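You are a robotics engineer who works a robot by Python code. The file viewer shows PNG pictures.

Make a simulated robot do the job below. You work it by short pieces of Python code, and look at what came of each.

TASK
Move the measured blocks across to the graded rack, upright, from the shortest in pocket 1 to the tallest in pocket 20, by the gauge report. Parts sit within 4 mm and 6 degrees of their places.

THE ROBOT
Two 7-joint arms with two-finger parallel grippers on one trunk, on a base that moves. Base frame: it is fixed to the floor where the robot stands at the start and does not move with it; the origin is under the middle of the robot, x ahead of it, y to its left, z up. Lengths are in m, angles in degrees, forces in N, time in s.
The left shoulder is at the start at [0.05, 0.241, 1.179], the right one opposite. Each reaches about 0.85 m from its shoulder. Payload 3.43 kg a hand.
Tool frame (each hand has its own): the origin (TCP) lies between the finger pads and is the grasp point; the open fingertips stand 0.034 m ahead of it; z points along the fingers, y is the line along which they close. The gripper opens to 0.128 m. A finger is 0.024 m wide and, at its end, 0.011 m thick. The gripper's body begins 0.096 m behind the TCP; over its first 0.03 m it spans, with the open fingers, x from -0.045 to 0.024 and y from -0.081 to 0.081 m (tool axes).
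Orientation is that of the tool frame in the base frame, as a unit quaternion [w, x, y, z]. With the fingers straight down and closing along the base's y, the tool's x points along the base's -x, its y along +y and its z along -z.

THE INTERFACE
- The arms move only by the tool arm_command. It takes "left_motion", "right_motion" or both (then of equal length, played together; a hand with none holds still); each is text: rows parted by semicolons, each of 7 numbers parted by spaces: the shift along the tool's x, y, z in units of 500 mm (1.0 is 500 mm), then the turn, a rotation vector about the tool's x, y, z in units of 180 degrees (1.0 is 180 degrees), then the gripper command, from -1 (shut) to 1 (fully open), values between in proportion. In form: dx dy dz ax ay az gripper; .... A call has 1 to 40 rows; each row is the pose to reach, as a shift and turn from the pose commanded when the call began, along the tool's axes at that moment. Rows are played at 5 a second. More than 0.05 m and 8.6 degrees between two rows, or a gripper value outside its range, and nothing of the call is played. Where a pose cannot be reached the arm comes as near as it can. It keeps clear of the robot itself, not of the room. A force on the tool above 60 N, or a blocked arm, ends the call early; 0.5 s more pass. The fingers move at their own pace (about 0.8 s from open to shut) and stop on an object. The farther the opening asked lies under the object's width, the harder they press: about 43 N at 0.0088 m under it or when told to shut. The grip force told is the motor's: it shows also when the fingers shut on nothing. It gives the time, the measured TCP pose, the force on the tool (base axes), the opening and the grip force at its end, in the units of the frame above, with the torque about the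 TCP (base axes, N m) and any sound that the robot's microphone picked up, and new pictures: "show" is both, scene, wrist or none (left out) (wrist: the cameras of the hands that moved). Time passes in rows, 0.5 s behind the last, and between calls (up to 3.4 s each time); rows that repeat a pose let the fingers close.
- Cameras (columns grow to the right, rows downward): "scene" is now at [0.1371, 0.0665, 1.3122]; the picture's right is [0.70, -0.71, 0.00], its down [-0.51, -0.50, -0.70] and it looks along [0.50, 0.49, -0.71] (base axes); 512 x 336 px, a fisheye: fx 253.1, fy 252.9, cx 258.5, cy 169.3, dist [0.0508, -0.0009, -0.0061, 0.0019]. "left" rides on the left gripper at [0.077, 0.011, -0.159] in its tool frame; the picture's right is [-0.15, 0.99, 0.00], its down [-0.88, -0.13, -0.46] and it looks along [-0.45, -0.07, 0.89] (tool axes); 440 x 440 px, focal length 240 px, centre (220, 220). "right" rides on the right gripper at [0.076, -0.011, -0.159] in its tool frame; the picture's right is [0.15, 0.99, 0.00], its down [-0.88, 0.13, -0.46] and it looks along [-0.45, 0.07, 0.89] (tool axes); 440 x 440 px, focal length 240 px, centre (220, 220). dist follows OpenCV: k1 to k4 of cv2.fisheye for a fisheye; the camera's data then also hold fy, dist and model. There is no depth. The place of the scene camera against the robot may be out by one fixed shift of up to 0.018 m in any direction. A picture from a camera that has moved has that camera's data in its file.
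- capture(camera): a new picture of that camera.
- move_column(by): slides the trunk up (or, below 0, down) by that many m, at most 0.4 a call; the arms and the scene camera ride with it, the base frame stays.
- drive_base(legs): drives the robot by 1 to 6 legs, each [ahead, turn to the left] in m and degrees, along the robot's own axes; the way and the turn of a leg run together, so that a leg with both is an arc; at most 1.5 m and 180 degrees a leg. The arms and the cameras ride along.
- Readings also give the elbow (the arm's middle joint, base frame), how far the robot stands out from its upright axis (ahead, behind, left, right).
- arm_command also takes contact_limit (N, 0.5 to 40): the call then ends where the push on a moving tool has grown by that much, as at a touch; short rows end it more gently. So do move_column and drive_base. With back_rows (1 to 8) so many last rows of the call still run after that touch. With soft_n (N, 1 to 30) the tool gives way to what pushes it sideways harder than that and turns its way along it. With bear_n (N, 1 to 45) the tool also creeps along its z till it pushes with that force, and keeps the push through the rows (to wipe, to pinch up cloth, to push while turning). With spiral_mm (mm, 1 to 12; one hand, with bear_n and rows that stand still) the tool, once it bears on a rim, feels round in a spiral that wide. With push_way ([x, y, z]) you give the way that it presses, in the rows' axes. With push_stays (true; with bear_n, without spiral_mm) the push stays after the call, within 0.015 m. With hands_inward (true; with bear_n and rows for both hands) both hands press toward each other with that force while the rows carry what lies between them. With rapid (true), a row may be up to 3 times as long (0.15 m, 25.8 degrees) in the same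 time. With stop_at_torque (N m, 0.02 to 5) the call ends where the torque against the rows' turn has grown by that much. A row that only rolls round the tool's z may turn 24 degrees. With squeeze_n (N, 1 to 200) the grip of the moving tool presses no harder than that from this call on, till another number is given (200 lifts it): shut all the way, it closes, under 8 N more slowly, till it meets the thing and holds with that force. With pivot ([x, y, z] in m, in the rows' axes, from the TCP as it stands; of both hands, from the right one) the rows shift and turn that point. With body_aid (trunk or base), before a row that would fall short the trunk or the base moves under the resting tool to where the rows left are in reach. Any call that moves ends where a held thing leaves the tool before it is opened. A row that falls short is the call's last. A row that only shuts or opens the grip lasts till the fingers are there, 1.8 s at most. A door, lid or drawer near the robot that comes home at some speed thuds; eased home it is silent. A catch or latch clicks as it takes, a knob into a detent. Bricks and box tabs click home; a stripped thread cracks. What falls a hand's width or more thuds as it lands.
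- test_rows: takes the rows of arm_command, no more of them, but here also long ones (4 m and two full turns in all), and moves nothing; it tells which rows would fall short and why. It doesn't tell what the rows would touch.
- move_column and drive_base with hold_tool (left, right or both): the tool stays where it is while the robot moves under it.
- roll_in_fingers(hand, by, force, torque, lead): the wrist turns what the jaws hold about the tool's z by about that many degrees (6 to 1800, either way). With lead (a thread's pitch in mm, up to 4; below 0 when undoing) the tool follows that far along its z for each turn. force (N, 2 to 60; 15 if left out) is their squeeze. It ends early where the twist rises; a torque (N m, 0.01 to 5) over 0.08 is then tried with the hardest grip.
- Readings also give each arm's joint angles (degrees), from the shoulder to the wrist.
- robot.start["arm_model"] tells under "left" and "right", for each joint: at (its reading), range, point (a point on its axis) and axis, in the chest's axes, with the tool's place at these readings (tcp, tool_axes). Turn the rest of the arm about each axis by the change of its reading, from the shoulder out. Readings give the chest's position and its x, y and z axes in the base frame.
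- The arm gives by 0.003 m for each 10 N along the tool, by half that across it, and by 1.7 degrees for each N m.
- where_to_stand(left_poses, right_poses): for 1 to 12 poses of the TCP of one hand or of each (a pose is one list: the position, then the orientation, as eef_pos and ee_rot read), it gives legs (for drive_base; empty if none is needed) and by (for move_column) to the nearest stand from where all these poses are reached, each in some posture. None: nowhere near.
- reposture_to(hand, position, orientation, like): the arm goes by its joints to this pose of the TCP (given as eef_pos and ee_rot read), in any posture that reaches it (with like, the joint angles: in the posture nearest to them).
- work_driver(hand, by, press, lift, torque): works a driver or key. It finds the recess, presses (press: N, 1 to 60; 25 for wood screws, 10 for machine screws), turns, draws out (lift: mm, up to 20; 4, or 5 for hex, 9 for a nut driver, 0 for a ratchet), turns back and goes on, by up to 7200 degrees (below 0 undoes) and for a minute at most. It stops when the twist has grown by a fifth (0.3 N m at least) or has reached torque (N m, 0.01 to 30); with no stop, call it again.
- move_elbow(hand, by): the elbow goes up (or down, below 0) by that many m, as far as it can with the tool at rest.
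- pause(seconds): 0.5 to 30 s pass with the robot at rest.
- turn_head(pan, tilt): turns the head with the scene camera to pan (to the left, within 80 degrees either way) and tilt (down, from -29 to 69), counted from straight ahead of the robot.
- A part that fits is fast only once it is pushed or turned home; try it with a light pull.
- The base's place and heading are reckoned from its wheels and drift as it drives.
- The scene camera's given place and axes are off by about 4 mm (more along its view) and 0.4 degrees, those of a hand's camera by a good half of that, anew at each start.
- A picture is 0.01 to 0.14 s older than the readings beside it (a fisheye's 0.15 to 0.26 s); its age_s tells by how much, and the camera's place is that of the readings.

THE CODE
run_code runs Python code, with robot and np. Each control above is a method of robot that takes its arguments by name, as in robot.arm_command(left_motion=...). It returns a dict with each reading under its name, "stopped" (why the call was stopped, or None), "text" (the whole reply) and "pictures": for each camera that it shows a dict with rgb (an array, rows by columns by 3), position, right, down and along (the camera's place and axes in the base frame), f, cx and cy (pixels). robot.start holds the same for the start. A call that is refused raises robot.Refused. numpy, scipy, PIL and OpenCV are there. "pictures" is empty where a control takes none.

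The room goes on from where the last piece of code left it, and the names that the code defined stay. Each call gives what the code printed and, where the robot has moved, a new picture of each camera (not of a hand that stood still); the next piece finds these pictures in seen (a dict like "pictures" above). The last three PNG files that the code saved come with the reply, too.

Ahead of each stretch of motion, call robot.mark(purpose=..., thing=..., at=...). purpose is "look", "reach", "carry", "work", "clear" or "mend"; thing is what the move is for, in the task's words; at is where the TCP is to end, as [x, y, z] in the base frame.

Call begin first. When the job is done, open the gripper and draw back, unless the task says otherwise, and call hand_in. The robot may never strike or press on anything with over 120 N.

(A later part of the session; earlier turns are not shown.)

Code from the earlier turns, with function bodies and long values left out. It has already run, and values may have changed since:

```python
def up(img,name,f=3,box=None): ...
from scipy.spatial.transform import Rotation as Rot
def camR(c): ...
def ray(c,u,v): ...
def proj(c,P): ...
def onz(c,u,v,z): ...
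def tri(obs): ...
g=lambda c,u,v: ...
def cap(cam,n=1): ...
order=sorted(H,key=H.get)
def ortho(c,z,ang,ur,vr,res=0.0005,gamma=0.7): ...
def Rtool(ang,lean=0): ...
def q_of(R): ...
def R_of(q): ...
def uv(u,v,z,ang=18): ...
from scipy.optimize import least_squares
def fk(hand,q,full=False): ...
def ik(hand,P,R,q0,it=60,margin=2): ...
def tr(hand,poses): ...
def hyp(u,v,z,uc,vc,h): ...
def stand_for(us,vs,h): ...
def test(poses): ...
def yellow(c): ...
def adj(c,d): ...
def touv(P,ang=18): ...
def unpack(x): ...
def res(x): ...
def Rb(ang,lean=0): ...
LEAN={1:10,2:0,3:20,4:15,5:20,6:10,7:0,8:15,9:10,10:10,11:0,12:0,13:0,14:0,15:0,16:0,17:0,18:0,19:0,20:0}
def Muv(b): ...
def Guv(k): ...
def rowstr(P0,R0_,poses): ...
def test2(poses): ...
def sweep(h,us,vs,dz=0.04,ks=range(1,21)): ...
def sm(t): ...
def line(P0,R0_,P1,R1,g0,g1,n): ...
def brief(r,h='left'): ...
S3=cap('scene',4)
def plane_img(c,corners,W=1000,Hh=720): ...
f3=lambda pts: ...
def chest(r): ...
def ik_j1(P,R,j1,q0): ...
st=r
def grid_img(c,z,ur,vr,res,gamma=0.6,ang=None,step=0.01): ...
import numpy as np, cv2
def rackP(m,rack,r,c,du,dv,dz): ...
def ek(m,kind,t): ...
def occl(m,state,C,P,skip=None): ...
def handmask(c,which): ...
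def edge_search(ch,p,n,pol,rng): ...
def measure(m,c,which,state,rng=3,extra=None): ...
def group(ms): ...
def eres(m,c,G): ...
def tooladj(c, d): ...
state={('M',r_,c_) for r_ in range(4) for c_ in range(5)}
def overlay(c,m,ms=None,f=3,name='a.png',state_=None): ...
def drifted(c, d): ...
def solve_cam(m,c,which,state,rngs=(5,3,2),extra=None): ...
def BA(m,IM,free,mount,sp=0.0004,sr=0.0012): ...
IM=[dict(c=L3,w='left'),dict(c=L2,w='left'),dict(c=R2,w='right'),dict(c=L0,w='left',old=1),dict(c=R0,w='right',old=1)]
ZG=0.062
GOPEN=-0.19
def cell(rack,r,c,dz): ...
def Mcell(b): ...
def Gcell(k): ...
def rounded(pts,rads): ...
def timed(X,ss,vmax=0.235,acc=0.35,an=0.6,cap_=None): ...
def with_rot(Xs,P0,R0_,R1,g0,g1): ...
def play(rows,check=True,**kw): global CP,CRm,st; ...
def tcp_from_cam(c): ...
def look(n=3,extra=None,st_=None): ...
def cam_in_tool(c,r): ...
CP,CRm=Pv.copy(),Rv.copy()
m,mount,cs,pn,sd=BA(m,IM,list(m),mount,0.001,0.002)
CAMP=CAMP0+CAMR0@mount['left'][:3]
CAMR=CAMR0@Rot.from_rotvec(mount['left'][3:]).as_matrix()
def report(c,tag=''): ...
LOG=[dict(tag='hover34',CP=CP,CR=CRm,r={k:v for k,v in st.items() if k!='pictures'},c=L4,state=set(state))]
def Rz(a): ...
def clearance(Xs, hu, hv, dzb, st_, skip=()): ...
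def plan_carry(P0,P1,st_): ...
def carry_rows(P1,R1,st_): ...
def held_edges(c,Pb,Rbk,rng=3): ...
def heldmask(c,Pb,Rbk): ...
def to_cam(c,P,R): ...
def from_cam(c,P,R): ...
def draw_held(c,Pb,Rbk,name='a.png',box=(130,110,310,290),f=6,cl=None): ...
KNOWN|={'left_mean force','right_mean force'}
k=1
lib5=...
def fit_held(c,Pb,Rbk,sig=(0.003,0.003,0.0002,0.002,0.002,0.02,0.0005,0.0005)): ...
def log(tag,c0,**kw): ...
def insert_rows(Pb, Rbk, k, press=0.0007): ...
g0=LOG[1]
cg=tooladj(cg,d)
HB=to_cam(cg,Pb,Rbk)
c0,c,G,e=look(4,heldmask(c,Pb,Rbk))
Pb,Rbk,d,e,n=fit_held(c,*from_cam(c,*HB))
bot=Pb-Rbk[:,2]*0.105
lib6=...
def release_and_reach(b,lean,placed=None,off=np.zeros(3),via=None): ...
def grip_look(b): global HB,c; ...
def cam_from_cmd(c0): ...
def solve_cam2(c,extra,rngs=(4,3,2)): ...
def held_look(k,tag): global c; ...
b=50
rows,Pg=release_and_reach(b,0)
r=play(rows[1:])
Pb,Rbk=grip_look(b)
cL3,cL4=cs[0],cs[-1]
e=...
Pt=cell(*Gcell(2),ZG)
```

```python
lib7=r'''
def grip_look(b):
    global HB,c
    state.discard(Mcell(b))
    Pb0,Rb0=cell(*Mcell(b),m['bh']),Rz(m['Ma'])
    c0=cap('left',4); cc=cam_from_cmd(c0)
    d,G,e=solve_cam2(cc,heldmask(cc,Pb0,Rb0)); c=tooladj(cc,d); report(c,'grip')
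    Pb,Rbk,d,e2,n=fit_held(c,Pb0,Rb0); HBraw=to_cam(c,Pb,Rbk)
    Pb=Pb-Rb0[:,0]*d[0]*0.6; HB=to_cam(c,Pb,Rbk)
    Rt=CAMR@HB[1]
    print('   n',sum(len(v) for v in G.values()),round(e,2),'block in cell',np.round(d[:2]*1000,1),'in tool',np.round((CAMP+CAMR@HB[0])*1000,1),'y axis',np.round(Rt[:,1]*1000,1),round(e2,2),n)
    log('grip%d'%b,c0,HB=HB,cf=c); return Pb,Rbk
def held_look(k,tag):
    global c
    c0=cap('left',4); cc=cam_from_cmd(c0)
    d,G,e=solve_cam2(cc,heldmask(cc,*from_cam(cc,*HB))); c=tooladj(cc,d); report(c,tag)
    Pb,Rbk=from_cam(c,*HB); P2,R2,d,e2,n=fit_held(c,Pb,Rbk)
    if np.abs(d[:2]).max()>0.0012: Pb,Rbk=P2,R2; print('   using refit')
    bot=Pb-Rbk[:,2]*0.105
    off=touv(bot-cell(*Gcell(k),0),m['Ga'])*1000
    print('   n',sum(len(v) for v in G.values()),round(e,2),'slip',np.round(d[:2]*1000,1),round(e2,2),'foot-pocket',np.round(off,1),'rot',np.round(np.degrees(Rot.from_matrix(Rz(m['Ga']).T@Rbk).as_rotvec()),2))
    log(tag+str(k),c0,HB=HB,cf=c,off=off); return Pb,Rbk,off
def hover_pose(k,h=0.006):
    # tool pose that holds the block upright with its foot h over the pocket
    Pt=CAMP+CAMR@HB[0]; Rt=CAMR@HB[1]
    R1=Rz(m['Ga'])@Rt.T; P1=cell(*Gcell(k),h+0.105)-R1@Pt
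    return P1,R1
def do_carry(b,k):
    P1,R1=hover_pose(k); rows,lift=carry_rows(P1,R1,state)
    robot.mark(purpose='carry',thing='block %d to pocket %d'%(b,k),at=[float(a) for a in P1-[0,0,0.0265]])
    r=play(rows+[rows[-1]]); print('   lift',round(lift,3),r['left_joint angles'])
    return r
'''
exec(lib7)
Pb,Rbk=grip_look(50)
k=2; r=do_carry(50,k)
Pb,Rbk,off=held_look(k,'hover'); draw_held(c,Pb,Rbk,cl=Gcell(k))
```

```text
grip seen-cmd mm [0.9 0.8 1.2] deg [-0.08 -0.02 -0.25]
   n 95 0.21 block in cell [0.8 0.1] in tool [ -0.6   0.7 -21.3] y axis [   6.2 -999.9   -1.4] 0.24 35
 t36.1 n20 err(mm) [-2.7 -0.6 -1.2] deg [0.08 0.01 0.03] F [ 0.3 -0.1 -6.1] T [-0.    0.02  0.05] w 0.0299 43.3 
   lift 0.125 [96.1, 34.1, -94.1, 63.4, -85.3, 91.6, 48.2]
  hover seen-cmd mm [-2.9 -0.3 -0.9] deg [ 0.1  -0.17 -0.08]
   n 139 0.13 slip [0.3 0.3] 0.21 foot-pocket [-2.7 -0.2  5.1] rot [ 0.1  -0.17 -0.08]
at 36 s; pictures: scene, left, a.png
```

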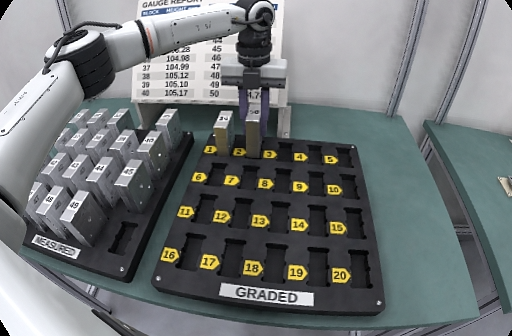

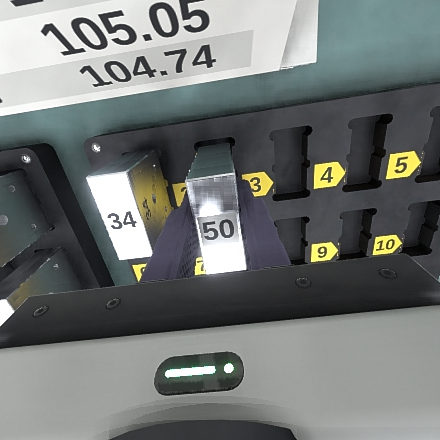

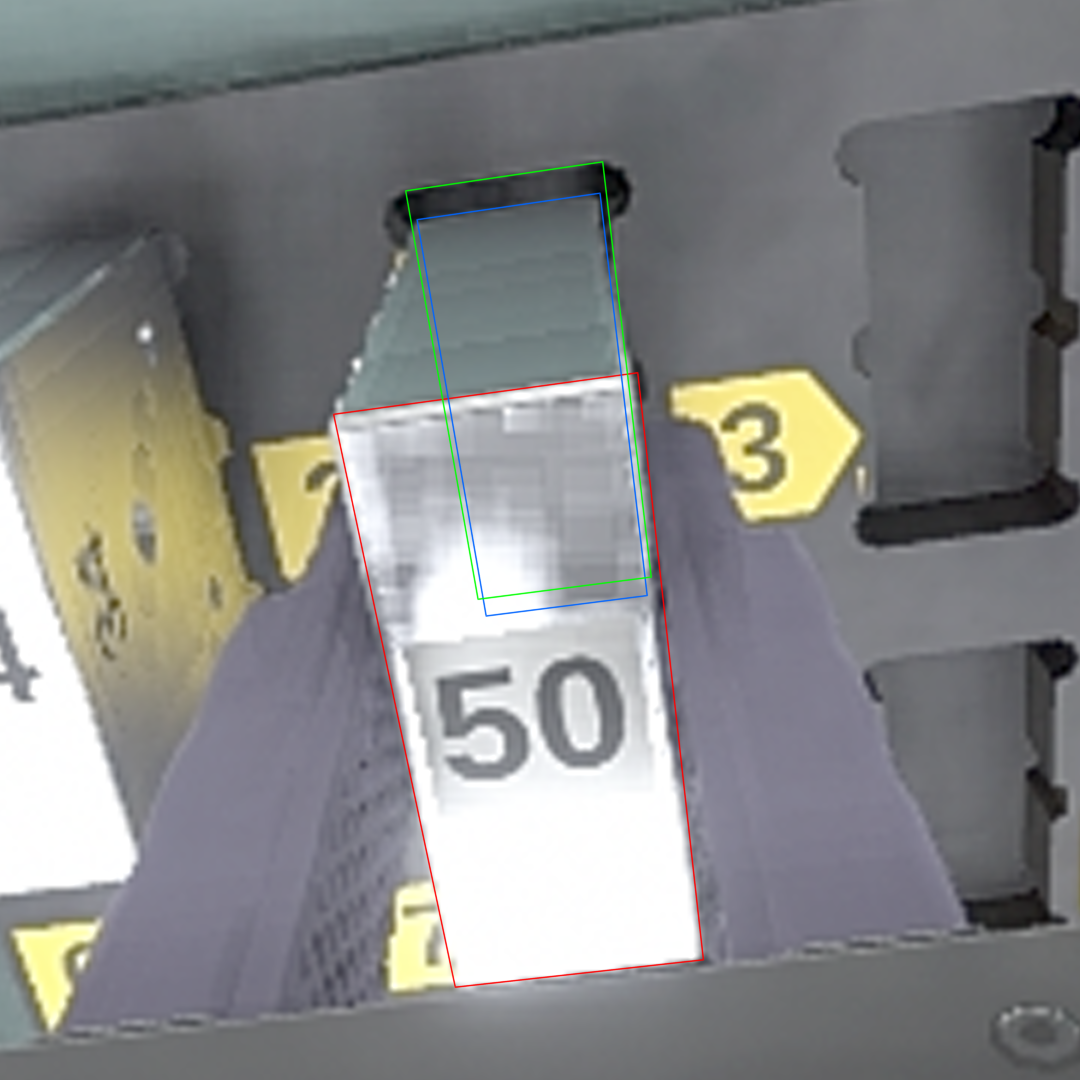

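```python
r=robot.pause(seconds=0.5); st=r
print(r['t'],touv(np.array(r['left_eef_pos'])-CP,m['Ga'])*1000,r['left_joint angles'],r['chest position'])
Pb,Rbk,off=held_look(k,'hoverb')
```

```text
36.6 [-2.6293 -0.3902 -1.3756] [96.1, 34.1, -94.1, 63.4, -85.3, 91.6, 48.2] [0.0589, -0.0782, 1.1754]
  hoverb seen-cmd mm [-2.9 -0.3 -1.1] deg [ 0.13 -0.16 -0.11]
   n 139 0.11 slip [0.2 0.4] 0.3 foot-pocket [-2.7 -0.1  4.9] rot [ 0.13 -0.16 -0.11]
at 37 s; pictures: scene
```

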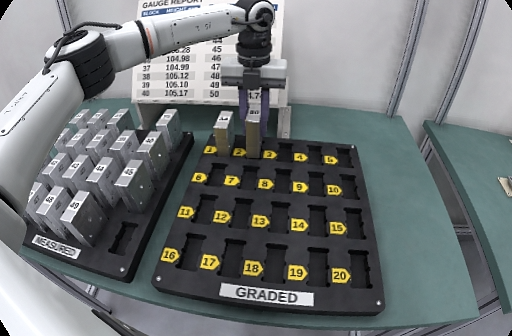

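```python
lib8=r'''
def insert_rows(Pb,Rbk,k,press=0.0007,bleed=0.0):
    bot=Pb-Rbk[:,2]*0.105; pk=cell(*Gcell(k),0); dR=Rz(m['Ga'])@Rbk.T
    R1=dR@CRm; P1=np.r_[pk[:2],bot[2]]+dR@(CP-bot); corr=np.r_[(pk-bot)[:2],0]
    h=bot[2]-pk[2]; depth=0.105-m['bh']
    zs=[-max(h-0.003,0.0005)]+list(-np.linspace(max(h-0.003,0.0005)+0.0035,h+depth+press,6))
    return [(P1+[0,0,z]-corr*bleed*np.clip((-z-h)/depth,0,1),R1,-1) for z in zs]
def do_insert(Pb,Rbk,k,**kw):
    r=play(insert_rows(Pb,Rbk,k,**kw),contact_limit=10); print('   ',r['left_joint angles'])
    Pb,Rbk,off=held_look(k,'in')
    return (off[2]<-18.5),Pb,Rbk
'''
exec(lib8)
ok,Pb,Rbk=do_insert(Pb,Rbk,k); print(ok); draw_held(c,Pb,Rbk,cl=Gcell(k))
```

```text
STOPPED stopped in row 5 (left hand): the force on the tool changed by as much as was asked; the commanded pose now lies on the row's line, as far along as the tool got
 t38.1 n7 err(mm) [-1.1 -0.3 19. ] deg [ 0.25 -0.62 -0.21] F [-0.2  0.1 -2.6] T [-0.02 -0.14  0.04] w 0.0299 43.1 ["stopped in row 5 (left hand): the force on the tool changed by as much as was asked; the commanded pose now lies on the row's line, as far along as the tool got"]
    [95.4, 33.9, -94.2, 62.8, -85.9, 90.6, 47.8]
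  in seen-cmd mm [-0.5  0.1  0.4] deg [-0.   -0.21  0.11]
   n 125 0.12 slip [0.1 0.5] 0.22 foot-pocket [ 2.3  0.3 -0.8] rot [ 0.12 -0.66  0.01]
False
at 38 s; pictures: scene, left, a.png
```

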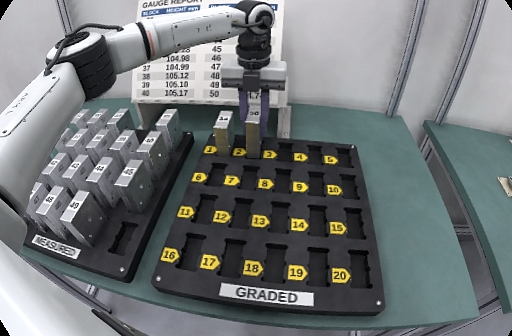

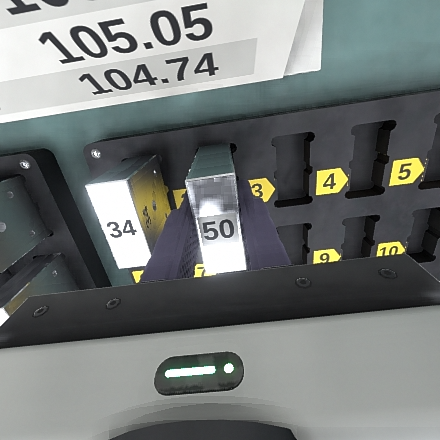

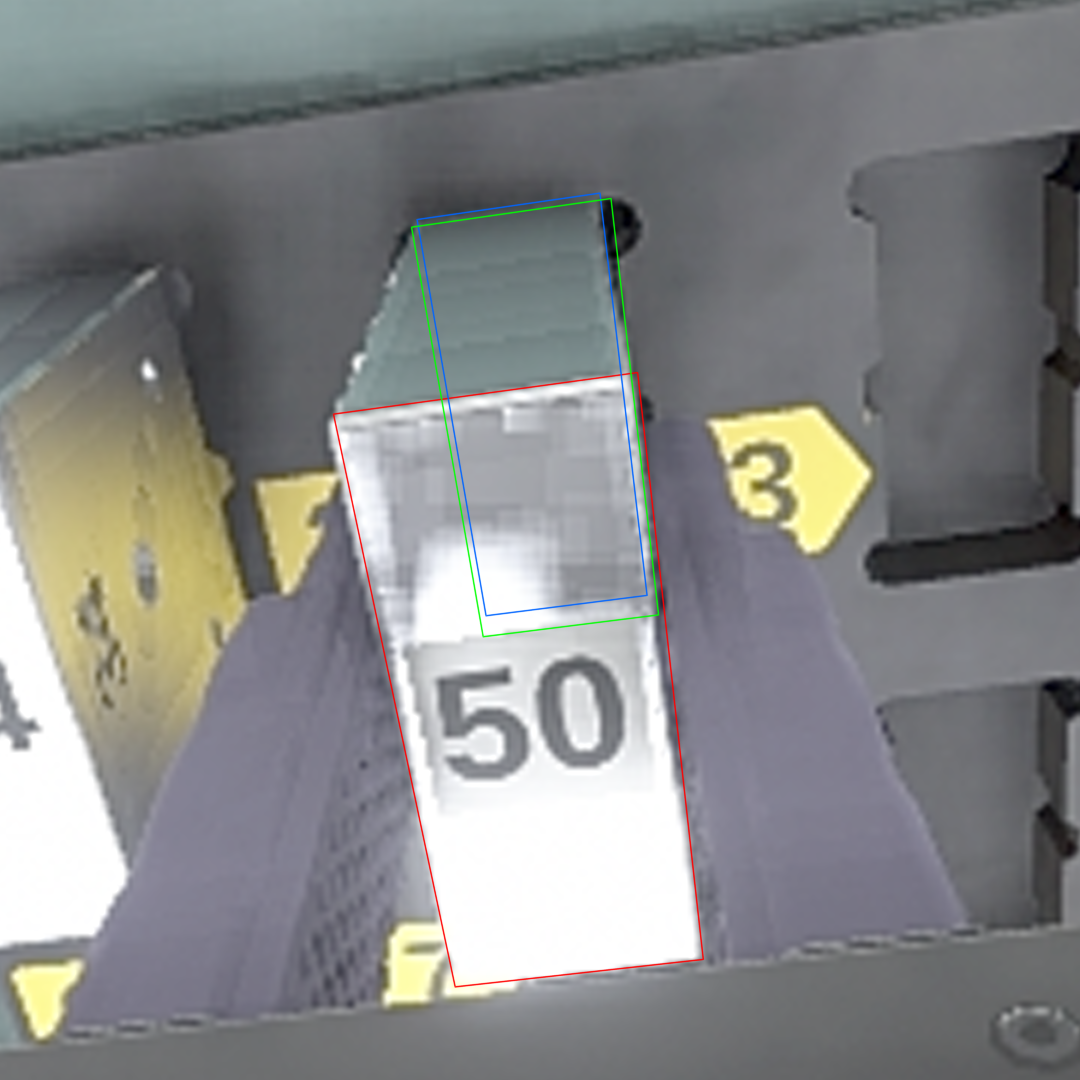

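```python
lib9=r'''
def play(rows,check=True,**kw):
    global CP,CRm,st
    txt=rowstr(CP,CRm,rows)
    if check:
        t=robot.test_rows(left_motion=txt)['text']
        if 'every row is in reach' not in t: raise RuntimeError(t)
    r=robot.arm_command(left_motion=txt,**kw); st=r
    Pm=np.array(r['left_eef_pos'])
    if r['stopped']:
        print('STOPPED',r['stopped'][:70])
        pts=np.array([CP]+[x[0] for x in rows]); best=None
        for i in range(len(rows)):
            d=pts[i+1]-pts[i]; t=np.clip((Pm-pts[i])@d/max(d@d,1e-12),0,1); q=pts[i]+t*d; e=np.linalg.norm(q-Pm)
            if best is None or e<best[0]: best=(e,q,rows[i][1])
        CP,CRm=best[1],best[2]
    else: CP,CRm=np.array(rows[-1][0]),rows[-1][1]
    e=Pm-CP; er=np.degrees(Rot.from_matrix(R_of(r['left_ee_rot'])@CRm.T).as_rotvec())
    extra=[l[:160] for l in r['text'].split('\n') if l.split(':')[0] not in KNOWN and not l.startswith('stopped')]
    print(' t%.1f n%d err'%(r['t'],len(rows)),np.round(touv(e,m['Ga'])*1000,1),np.round(touv(er,m['Ga']),2),'F',np.round(touv(np.array(r['left_contact_force']),m['Ga']),1),'T',np.round(touv(np.array(r['left_torque']),m['Ga']),2),'w',r['left_gripper_width'],extra or '')
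    return r
def nudge(du,dv,dz): return CP+Rz(m['Ga'])@np.array([du,dv,dz])/1000
'''
exec(lib9)
# commanded pose after the stop: on the rows' line
Lh=[L for L in LOG if L['tag']=='hoverb2'][0]; Pnow=CP.copy()
CP,CRm=Lh['CP'],Lh['CR']; last=insert_rows(*from_cam(Lh['cf'],*HB),2)[-1]
CP,CRm=np.r_[last[0][:2],Pnow[2]],last[1]; print(touv(Pnow-CP,m['Ga'])*1000)
robot.mark(purpose='mend',thing='block 50 on the rim of pocket 2',at=list(cell(*Gcell(2),ZG)))
r=play([(nudge(-0.5,0,2.5),CRm,-1),(nudge(-1.5,0,3.0),CRm,-1)]); print(r['left_joint angles'])
Pb,Rbk,off=held_look(2,'re'); draw_held(c,Pb,Rbk,cl=Gcell(k))
```

```text
[-1.0692 -0.286   0.    ]
 t38.9 n2 err [-0.   0.8  0.1] [ 0.09 -0.13 -0.08] F [-0.6 -0.8 -6. ] T [0.01 0.04 0.  ] w 0.0299 
[95.7, 33.6, -94.0, 61.8, -85.4, 91.4, 47.2]
  re seen-cmd mm [-0.3  0.   0.7] deg [ 0.1  -0.24 -0.08]
   n 133 0.13 slip [0.1 0.5] 0.24 foot-pocket [1.2 0.3 2.6] rot [-0.03 -0.08  0.03]
at 39 s; pictures: scene, left, a.png
```

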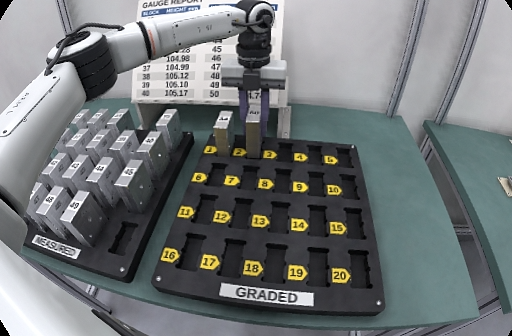

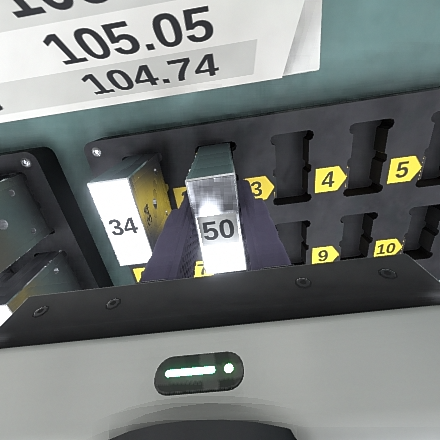

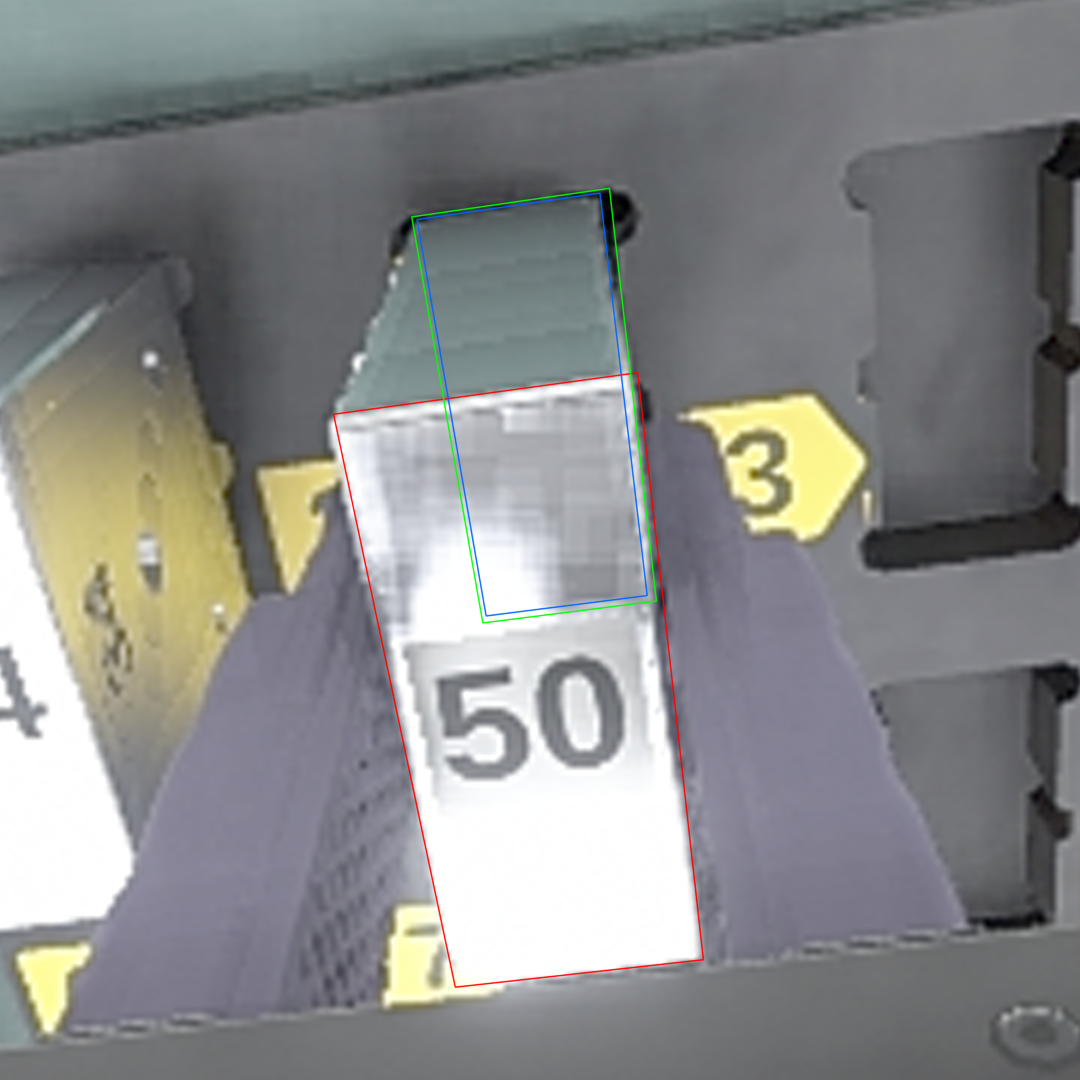

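```python
robot.mark(purpose='carry',thing='block 50 to pocket 2',at=list(cell(*Gcell(2),ZG)))
rows=insert_rows(Pb,Rbk,2); rows=[(rows[0][0],rows[0][1],-1)]+rows
r=play(rows,contact_limit=10); print(r['left_joint angles'])
Pb,Rbk,off=held_look(2,'in'); draw_held(c,Pb,Rbk,cl=Gcell(k))
```

```text
t40.8 n8 err [ 0.6 -0.2  2.8] [ 0.2  -0.11 -0.05] F [ 0.6 -0.1 -4.3] T [ 0.03  0.01 -0.02] w 0.0299 
[93.5, 33.7, -94.4, 62.4, -86.2, 89.2, 47.7]
  in seen-cmd mm [ 0.1 -0.5  1.7] deg [ 0.16 -0.21 -0.09]
   n 85 0.18 slip [0.2 0.4] 0.22 foot-pocket [  0.4  -0.5 -20.3] rot [ 0.06  0.03 -0.02]
at 41 s; pictures: scene, left, a.png
```

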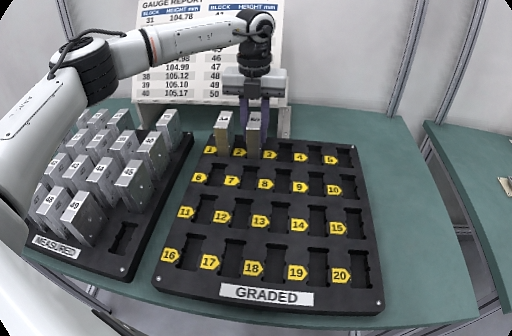

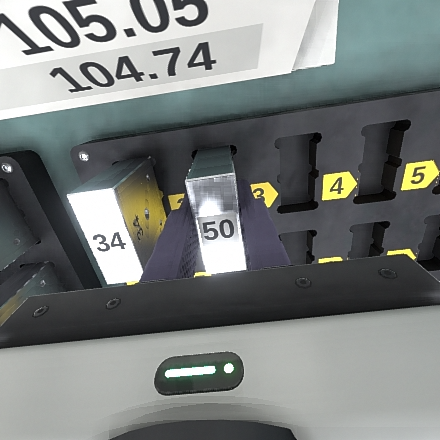

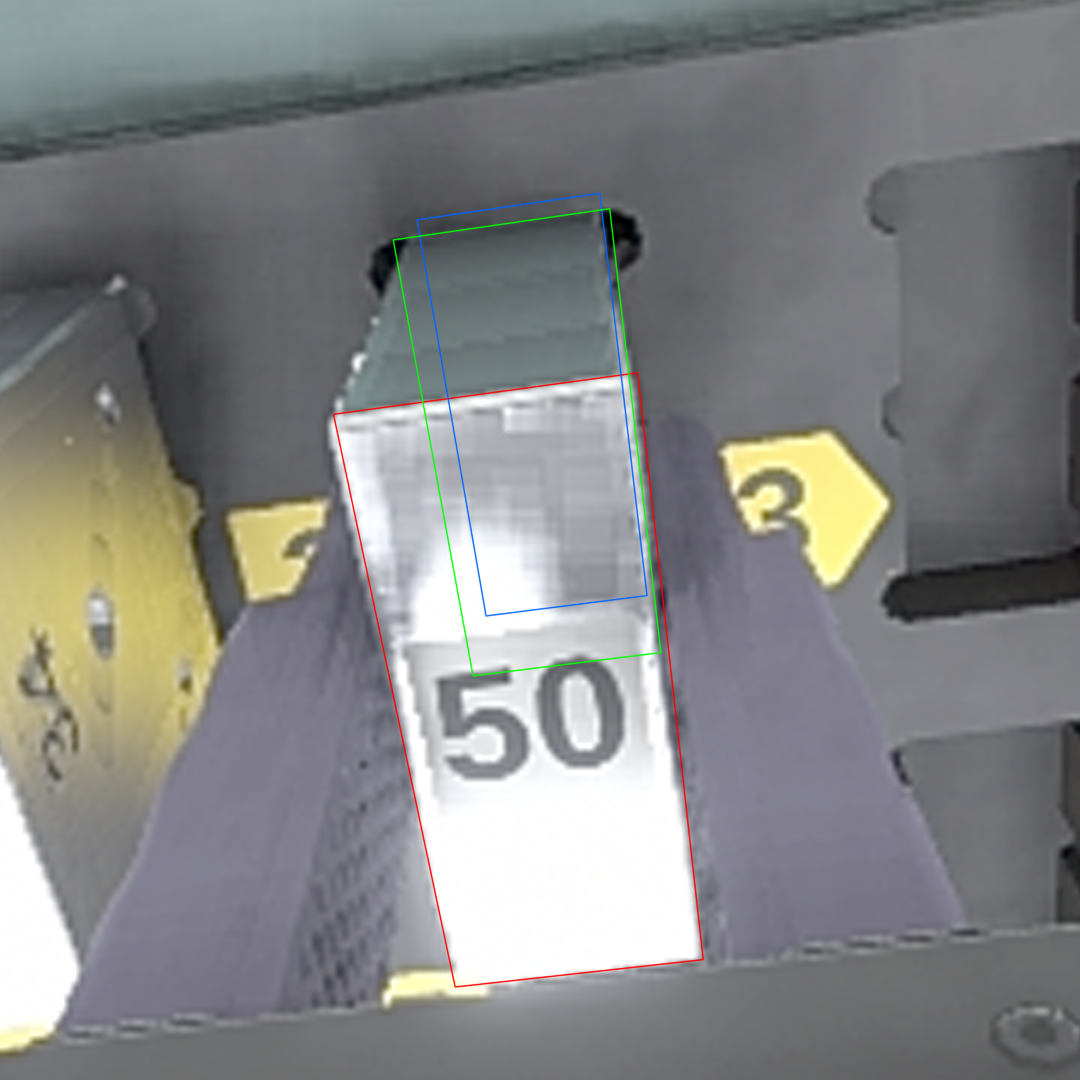

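```python
lib10=r'''
def carry_rows(P1,R1,st_):
    X,ss,lift=plan_carry(CP,P1,st_); Lh=ss[-1]
    Xs=timed(X,ss,acc=0.35,an=0.5,cap_=lambda s_:np.minimum(np.where(s_<0.025,0.08,1),0.008+2.5*(Lh-s_)))
    return with_rot(Xs,CP,CRm,R1,-1,-1),lift
def do_carry(b,k,h=0.005):
    P1,R1=hover_pose(k,h); rows,lift=carry_rows(P1,R1,state)
    robot.mark(purpose='carry',thing='block %d to pocket %d'%(b,k),at=[float(a) for a in P1-[0,0,0.0205+h]])
    r=play(rows); print('   lift',round(lift,3),r['left_joint angles'])
    return r
def do_fetch(k,via=None):
    b=order[k-1]; rows,Pg=release_and_reach(b,LEAN[k],via=via)
    t=robot.test_rows(left_motion=rowstr(CP,CRm,rows))['text']
    if 'every row is in reach' not in t: raise RuntimeError(t)
    robot.mark(purpose='clear',thing='block %d in pocket %d'%(order[k-2],k-1),at=[float(a) for a in CP])
    r=play(rows[:1],check=False); state.add(Gcell(k-1))
    robot.mark(purpose='reach',thing='block %d'%b,at=[float(a) for a in Pg])
    r=play(rows[1:]); print('   ',r['left_joint angles'],r['chest position'])
    if r['stopped'] or not 0.028<r['left_gripper_width']<0.0315: raise RuntimeError('grip')
    return grip_look(b)
'''
exec(lib10)
k=3; Pb,Rbk=do_fetch(k); draw_held(c,Pb,Rbk,name='b.png')
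r=do_carry(order[k-1],k)
Pb,Rbk,off=held_look(k,'hover'); draw_held(c,Pb,Rbk,cl=Gcell(k))
```

```text
t41.7 n1 err [ 0.6 -0.4  3. ] [ 0.18 -0.23 -0.18] F [-1.1 -0.7  0. ] T [ 0.03 -0.02 -0.02] w 0.0516 
 t47.0 n22 err [-1.9  0.5 -0.4] [-0.07  0.17 -0.06] F [-0.8  0.3 -0.7] T [ 0.04 -0.03 -0.02] w 0.0298 
    [88.7, 81.9, -89.6, 46.2, -83.4, 70.3, -18.1] [0.0587, -0.0785, 1.1764]
  grip seen-cmd mm [-3.3  0.2 -0.2] deg [-0.09  0.03 -0.02]
   n 18 0.07 block in cell [ 0.  -0.2] in tool [ 10.8   0.4 -20.2] y axis [    0.1 -1000.     -1.7] 0.15 42
 t52.6 n26 err [-0.4 -1.4  2.4] [-0.09  0.16 -0.05] F [ 0.  -1.2 -5.3] T [-0.    0.02  0.  ] w 0.0298 
   lift 0.125 [96.1, 31.4, -95.3, 80.7, -103.0, 81.3, 69.3]
  hover seen-cmd mm [-0.9 -1.3  2. ] deg [ 0.27  0.03 -0.08]
   n 95 0.18 slip [ 0.2 -0. ] 0.17 foot-pocket [-0.9 -1.   7. ] rot [ 0.27  0.03 -0.08]
at 53 s; pictures: scene, left, b.png, a.png
```

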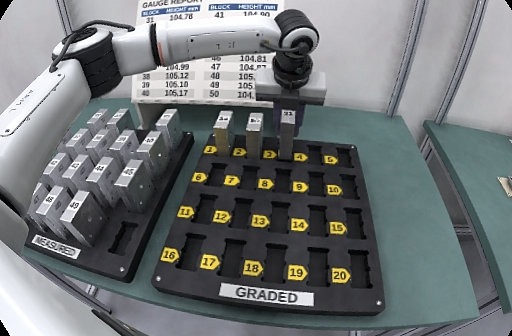

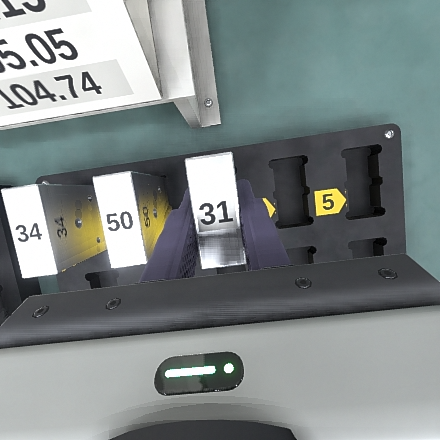

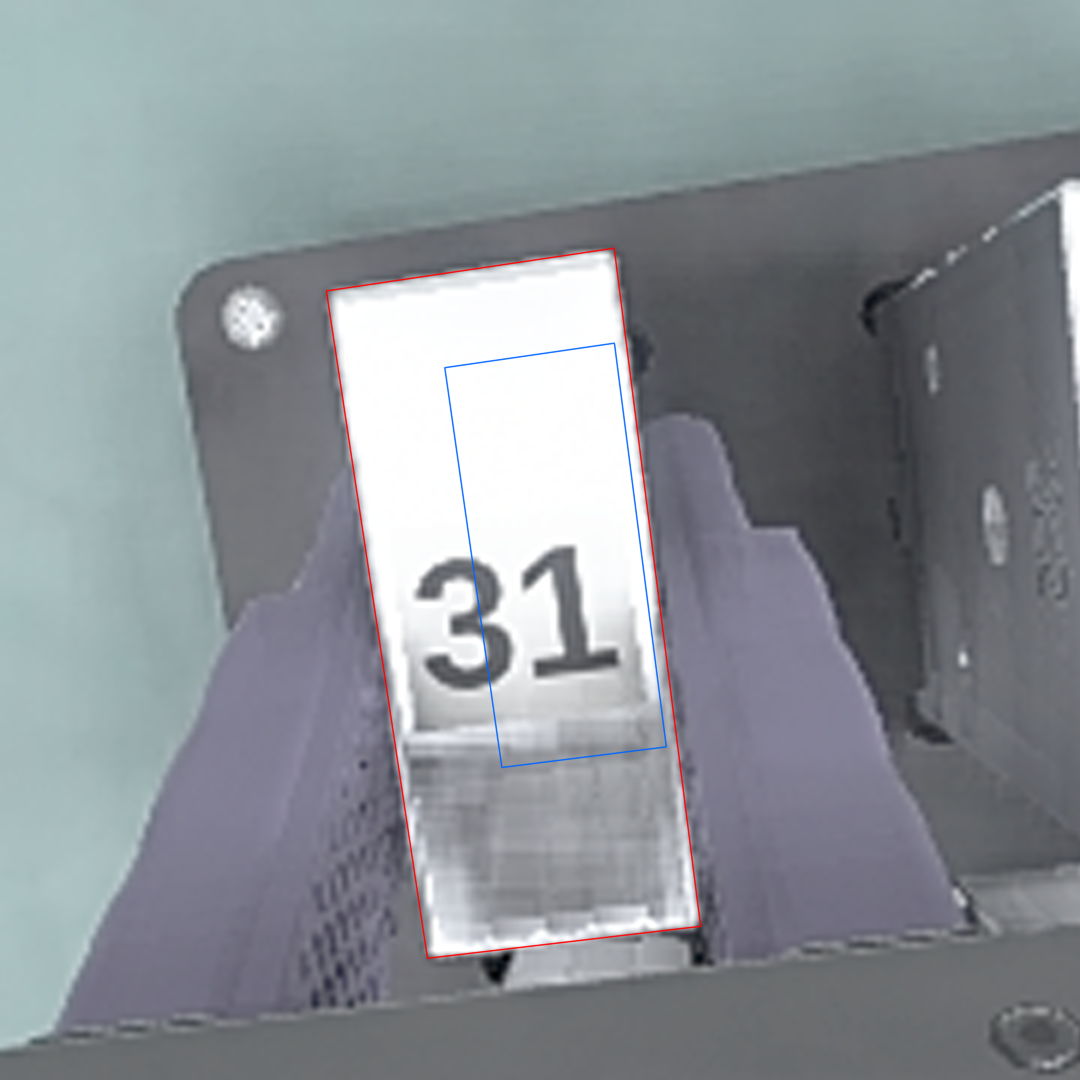

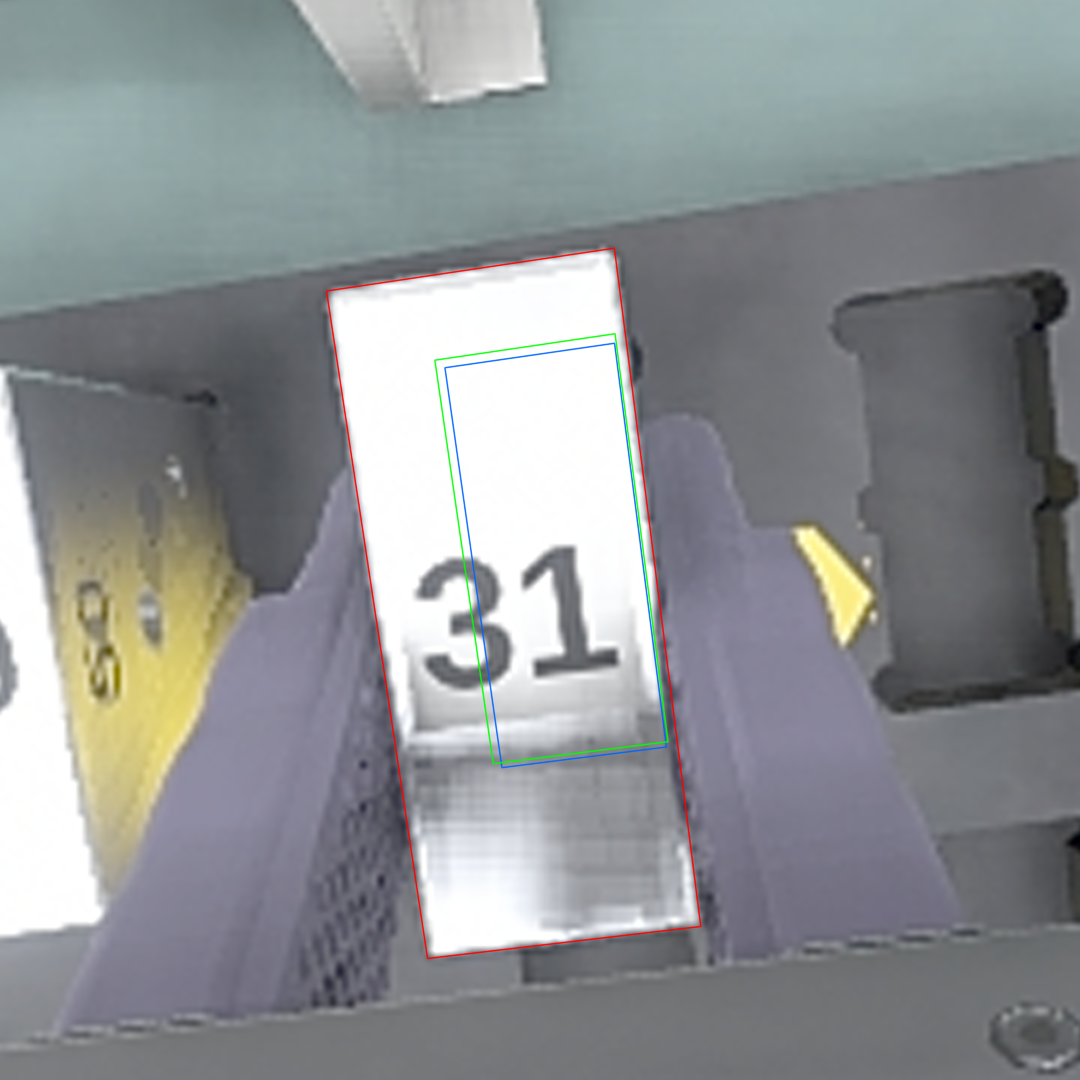

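```python
lib11=r'''
def insert_rows(Pb,Rbk,k,gain=0.5,press=0.0012):
    bot=Pb-Rbk[:,2]*0.105; pk=cell(*Gcell(k),0)
    corr=np.r_[(pk-bot)[:2],0]*gain
    h=bot[2]-pk[2]; depth=0.105-m['bh']
    z1=max(h-0.003,0.0005)
    zs=[-z1,-z1-0.002]+list(-np.linspace(z1+0.005,h+depth+press,6))
    return [(CP+corr+[0,0,z],CRm,-1) for z in zs]
'''
exec(lib11)
ok,Pb,Rbk=do_insert(Pb,Rbk,k); print(ok); draw_held(c,Pb,Rbk,cl=Gcell(k))
```

```text
t54.5 n8 err [ 0.3 -0.7  2.9] [ 0.02  0.15 -0.03] F [0.9 1.  0.2] T [ 0.12  0.11 -0.01] w 0.0298 
    [93.6, 31.4, -96.2, 80.7, -105.0, 78.9, 70.1]
  in seen-cmd mm [-0.5 -0.9  4.3] deg [ 0.38 -0.06 -0.06]
   n 81 0.18 slip [ 0.2 -0.1] 0.16 foot-pocket [  0.1   0.1 -19.4] rot [ 0.38 -0.06 -0.06]
True
at 55 s; pictures: scene, left, a.png
```

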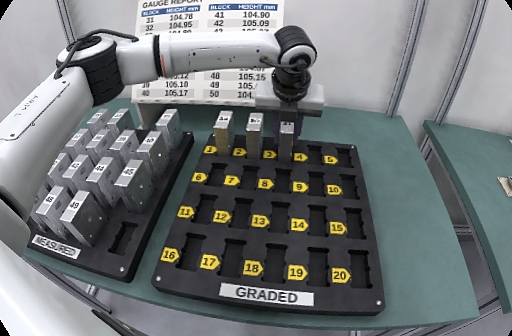

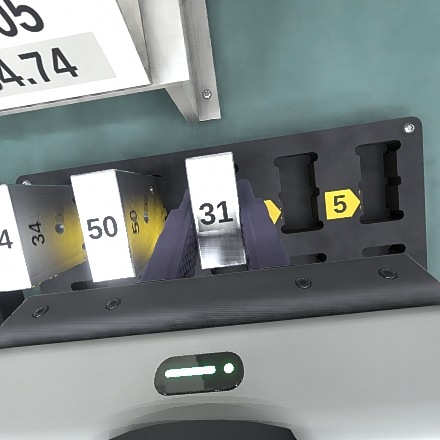

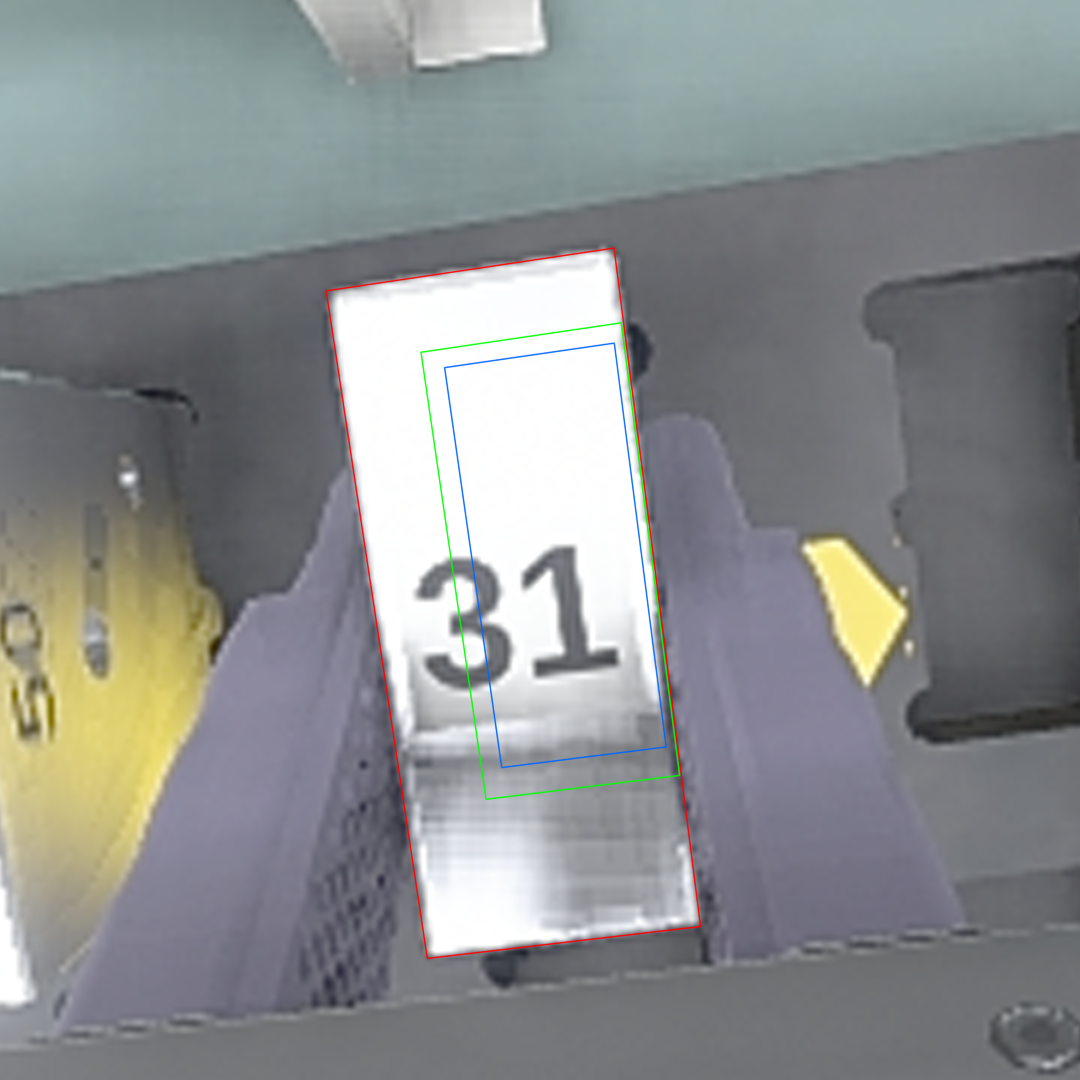

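```python
lib12=r'''
_ek0=ek if 'rF' not in getattr(ek,'kinds',()) else _ek0
def ek(m,kind,t):
    o=0*t
    if kind=='rF': return m['rF']+o,t*0.028,o,(1,0)
    if kind=='rN': return -m['rN']+o,t*0.028,o,(-1,0)
    if kind=='rL': return t*0.036,m['rL']+o,o,(0,1)
    if kind=='rR': return t*0.036,-m['rR']+o,o,(0,-1)
    return _ek0(m,kind,t)
ek.kinds=('rF',)
_measure0=measure if not hasattr(measure,'w') else _measure0
def measure(m,c,which,state,rng=3,extra=None):
    out=_measure0(m,c,which,state,rng,extra)
    im=c['rgb'].astype(float); ch=im[...,1]; mask=handmask(c,which)
    if extra is not None: mask=mask|extra
    for rack in 'MG':
        for kind,cells in (('rF',[(0,j) for j in range(5)]),('rN',[(3,j) for j in range(5)]),('rL',[(i,0) for i in range(4)]),('rR',[(i,4) for i in range(4)])):
            if rack=='M' and kind in('rL','rR'): kind+='m'
            for r,cc in cells:
                t=np.linspace(-1,1,4); du,dv,dz,nn=ek(m,kind,t); P=rackP(m,rack,r,cc,du,dv,dz)
                if ((P-c['position'])@c['along']).min()<0.05: continue
                if (Rz(m['Ga'])@np.r_[nn,0])@(P[0]-c['position'])<0.008: continue
                p=proj(c,P); d2=ek(m,kind,t+0.01); tg=proj(c,rackP(m,rack,r,cc,*d2[:3]))-p
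                n=np.stack([-tg[:,1],tg[:,0]],1); n/=np.linalg.norm(n,axis=1)[:,None]
                po=proj(c,rackP(m,rack,r,cc,du+nn[0]*.001,dv+nn[1]*.001,dz))-p; n*=np.sign((n*po).sum(1))[:,None]
                ok=(p[:,0]>5)&(p[:,0]<434)&(p[:,1]>5)&(p[:,1]<434)
                if not ok.any(): continue
                pi=np.clip(p.round().astype(int),0,439); ok&=~mask[pi[:,1],pi[:,0]]&~occl(m,state,c['position'],P)
                off,g,k2=edge_search(ch,p,n,-1,rng); ok&=k2&(g>6)
                for i in np.nonzero(ok)[0]: out.append((rack,r,cc,kind,t[i],p[i]+off[i]*n[i],n[i]))
    return out
measure.w=1
_ek1=ek
def ek(m,kind,t):
    o=0*t
    if kind=='rLm': return t*0.036,m['rLm']+o,o,(0,1)
    if kind=='rRm': return t*0.036,-m['rRm']+o,o,(0,-1)
    return _ek1(m,kind,t)
ek.kinds=('rF',)
'''
exec(lib12)
m.update(rF=0.055,rN=0.076,rL=0.055,rR=0.045,rLm=0.05,rRm=0.04)
cams_=[(c_,I['w'],I['state'],None) for c_,I in zip(cs,IM)]+[(L['cf'],'left',L['state'],heldmask(L['cf'],*from_cam(L['cf'],*L['HB']))) for L in LOG if 'cf' in L]
for rng in (7,3):
    acc={}
    for c_,w,s_,ex in cams_:
        for x in measure(m,c_,w,s_,rng,ex):
            if x[3][0]=='r':
                P=onz(c_,*x[5],m['z']); d=Rz(m['Ga']).T@(P-cell(x[0],x[1],x[2],0))
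                acc.setdefault(x[3],[]).append(abs(d[0] if x[3][1] in 'FN' else d[1]))
    for k_,v in acc.items(): m[k_]=float(np.median(v)); print(k_,len(v),np.round(np.percentile(v,[15,50,85])*1000,1))
```

```text
rF 84 [56.1 56.3 58.2]
rLm 5 [55.  55.2 55.3]
rRm 35 [39.8 40.  40.1]
rR 22 [39.6 39.9 40.1]
rL 18 [54.7 55.3 55.4]
rN 18 [77.5 77.8 78. ]
rF 77 [56.1 56.3 56.5]
rLm 5 [54.9 55.2 55.2]
rRm 35 [39.8 40.  40.1]
rR 22 [39.7 39.9 40.1]
rL 18 [55.  55.3 55.4]
rN 16 [77.6 77.8 77.9]
at 55 s; pictures: none, as the robot has not moved
```

```python
def cycle(k,via=None):
    global Pb,Rbk,off
    print('== pocket',k,'block',order[k-1])
    Pb,Rbk=do_fetch(k,via); 
    r=do_carry(order[k-1],k)
    Pb,Rbk,off=held_look(k,'hover')
    if r['stopped'] or np.abs(off[:2]).max()>2.0:
        draw_held(c,Pb,Rbk,cl=Gcell(k)); print('hover is off; not inserted'); return False
    ok,Pb,Rbk=do_insert(Pb,Rbk,k); print(ok)
    if not ok: draw_held(c,Pb,Rbk,cl=Gcell(k))
    return ok
k=4; ok=cycle(k)
```

```text
== pocket 4 block 46
 t55.7 n1 err [ 0.2 -0.9  3.2] [ 0.04  0.14 -0.14] F [ 0.8  0.4 -0.3] T [-0.03  0.03  0.03] w 0.0519 
 t61.6 n25 err [ 2.4 -1.   0.6] [-0.03 -0.14  0.06] F [-0.4 -0.6 -0.7] T [ 0.02  0.02 -0.03] w 0.0298 
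    [102.6, 135.3, -91.2, 103.3, -93.4, 84.8, -13.6] [0.0579, -0.0779, 1.1768]
  grip seen-cmd mm [0.6 0.5 0.8] deg [ 0.01 -0.13  0.04]
   n 46 0.13 block in cell [0.1 0.1] in tool [  5.2   0.4 -21.1] y axis [   -4.5 -1000.     -1.1] 0.18 35
 t68.4 n29 err [0.6 0.5 0.6] [-0.21  0.03 -0.04] F [ 0.3 -0.8 -6. ] T [-0.01  0.    0.03] w 0.0298 
   lift 0.125 [88.7, 15.3, -81.1, 60.2, -108.9, 89.7, 62.2]
  hover seen-cmd mm [ 0.2 -0.4  0.9] deg [-0.07 -0.16  0.02]
   n 86 0.15 slip [0.2 0.1] 0.21 foot-pocket [ 0.4 -0.5  6. ] rot [-0.07 -0.16  0.02]
 t70.4 n8 err [ 0.  -0.4  1.5] [ 0.09 -0.15  0.13] F [ 2.4 -0.5  0.1] T [0.08 0.05 0.03] w 0.0298 
    [86.3, 15.7, -82.1, 61.2, -110.2, 87.4, 63.3]
  in seen-cmd mm [-1.1 -0.4  2.2] deg [ 0.05 -0.15  0.01]
   n 68 0.18 slip [0.2 0.1] 0.22 foot-pocket [ -1.1  -0.1 -20.5] rot [ 0.05 -0.15  0.01]
True
at 70 s; pictures: scene, left
```

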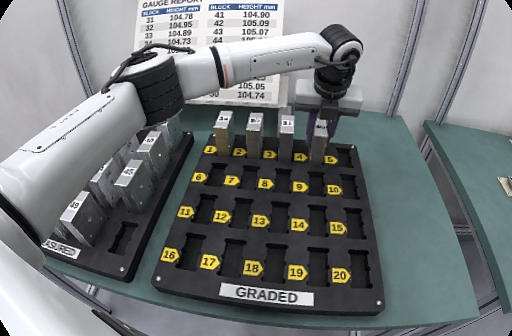

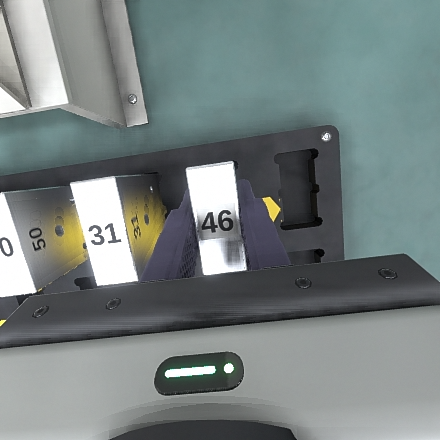

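```python
k=5; ok=cycle(k)
```

```text
== pocket 5 block 47
 t72.0 n1 err [ 0.2 -0.5  1.5] [ 0.11 -0.02  0.11] F [-0.7  0.2  0.1] T [-0.02  0.03  0.01] w 0.0519 
 t78.1 n25 err [-0.4 -1.2 -0.1] [-0.09  0.17  0.05] F [ 0.2  0.5 -0.5] T [ 0.    0.04 -0.02] w 0.03 
    [100.3, 142.1, -92.8, 121.4, -94.3, 77.5, -2.0] [0.0578, -0.0785, 1.1781]
  grip seen-cmd mm [-1.6  0.1 -0.8] deg [-0.14  0.07  0.08]
   n 68 0.2 block in cell [ 0.1 -0.2] in tool [  9.5   0.4 -21.3] y axis [   -2.  -1000.     -3.4] 0.17 35
 t84.4 n29 err [-0.1 -0.1  0.1] [-0.17 -0.09 -0.04] F [-0.9  0.  -5.9] T [ 0.04 -0.    0.01] w 0.03 
   lift 0.125 [90.4, 2.0, -85.9, 47.6, -110.3, 84.2, 64.4]
  hover seen-cmd mm [ 0.5 -0.4  0.1] deg [-0.15 -0.02 -0.1 ]
   n 48 0.19 slip [0.1 0.1] 0.16 foot-pocket [ 0.5 -0.6  5.1] rot [-0.15 -0.02 -0.1 ]
 t86.3 n8 err [-0.7 -0.1  2.3] [-0.17 -0.09 -0.04] F [ 2.4  0.2 -2.5] T [0.05 0.05 0.02] w 0.03 
    [88.1, 2.3, -86.9, 48.4, -111.5, 82.2, 65.7]
  in seen-cmd mm [-0.9 -0.4  1.6] deg [-0.11 -0.07 -0.04]
   n 37 0.13 slip [0.1 0.1] 0.16 foot-pocket [ -1.1  -0.2 -20.2] rot [-0.11 -0.07 -0.04]
True
at 86 s; pictures: scene, left
```

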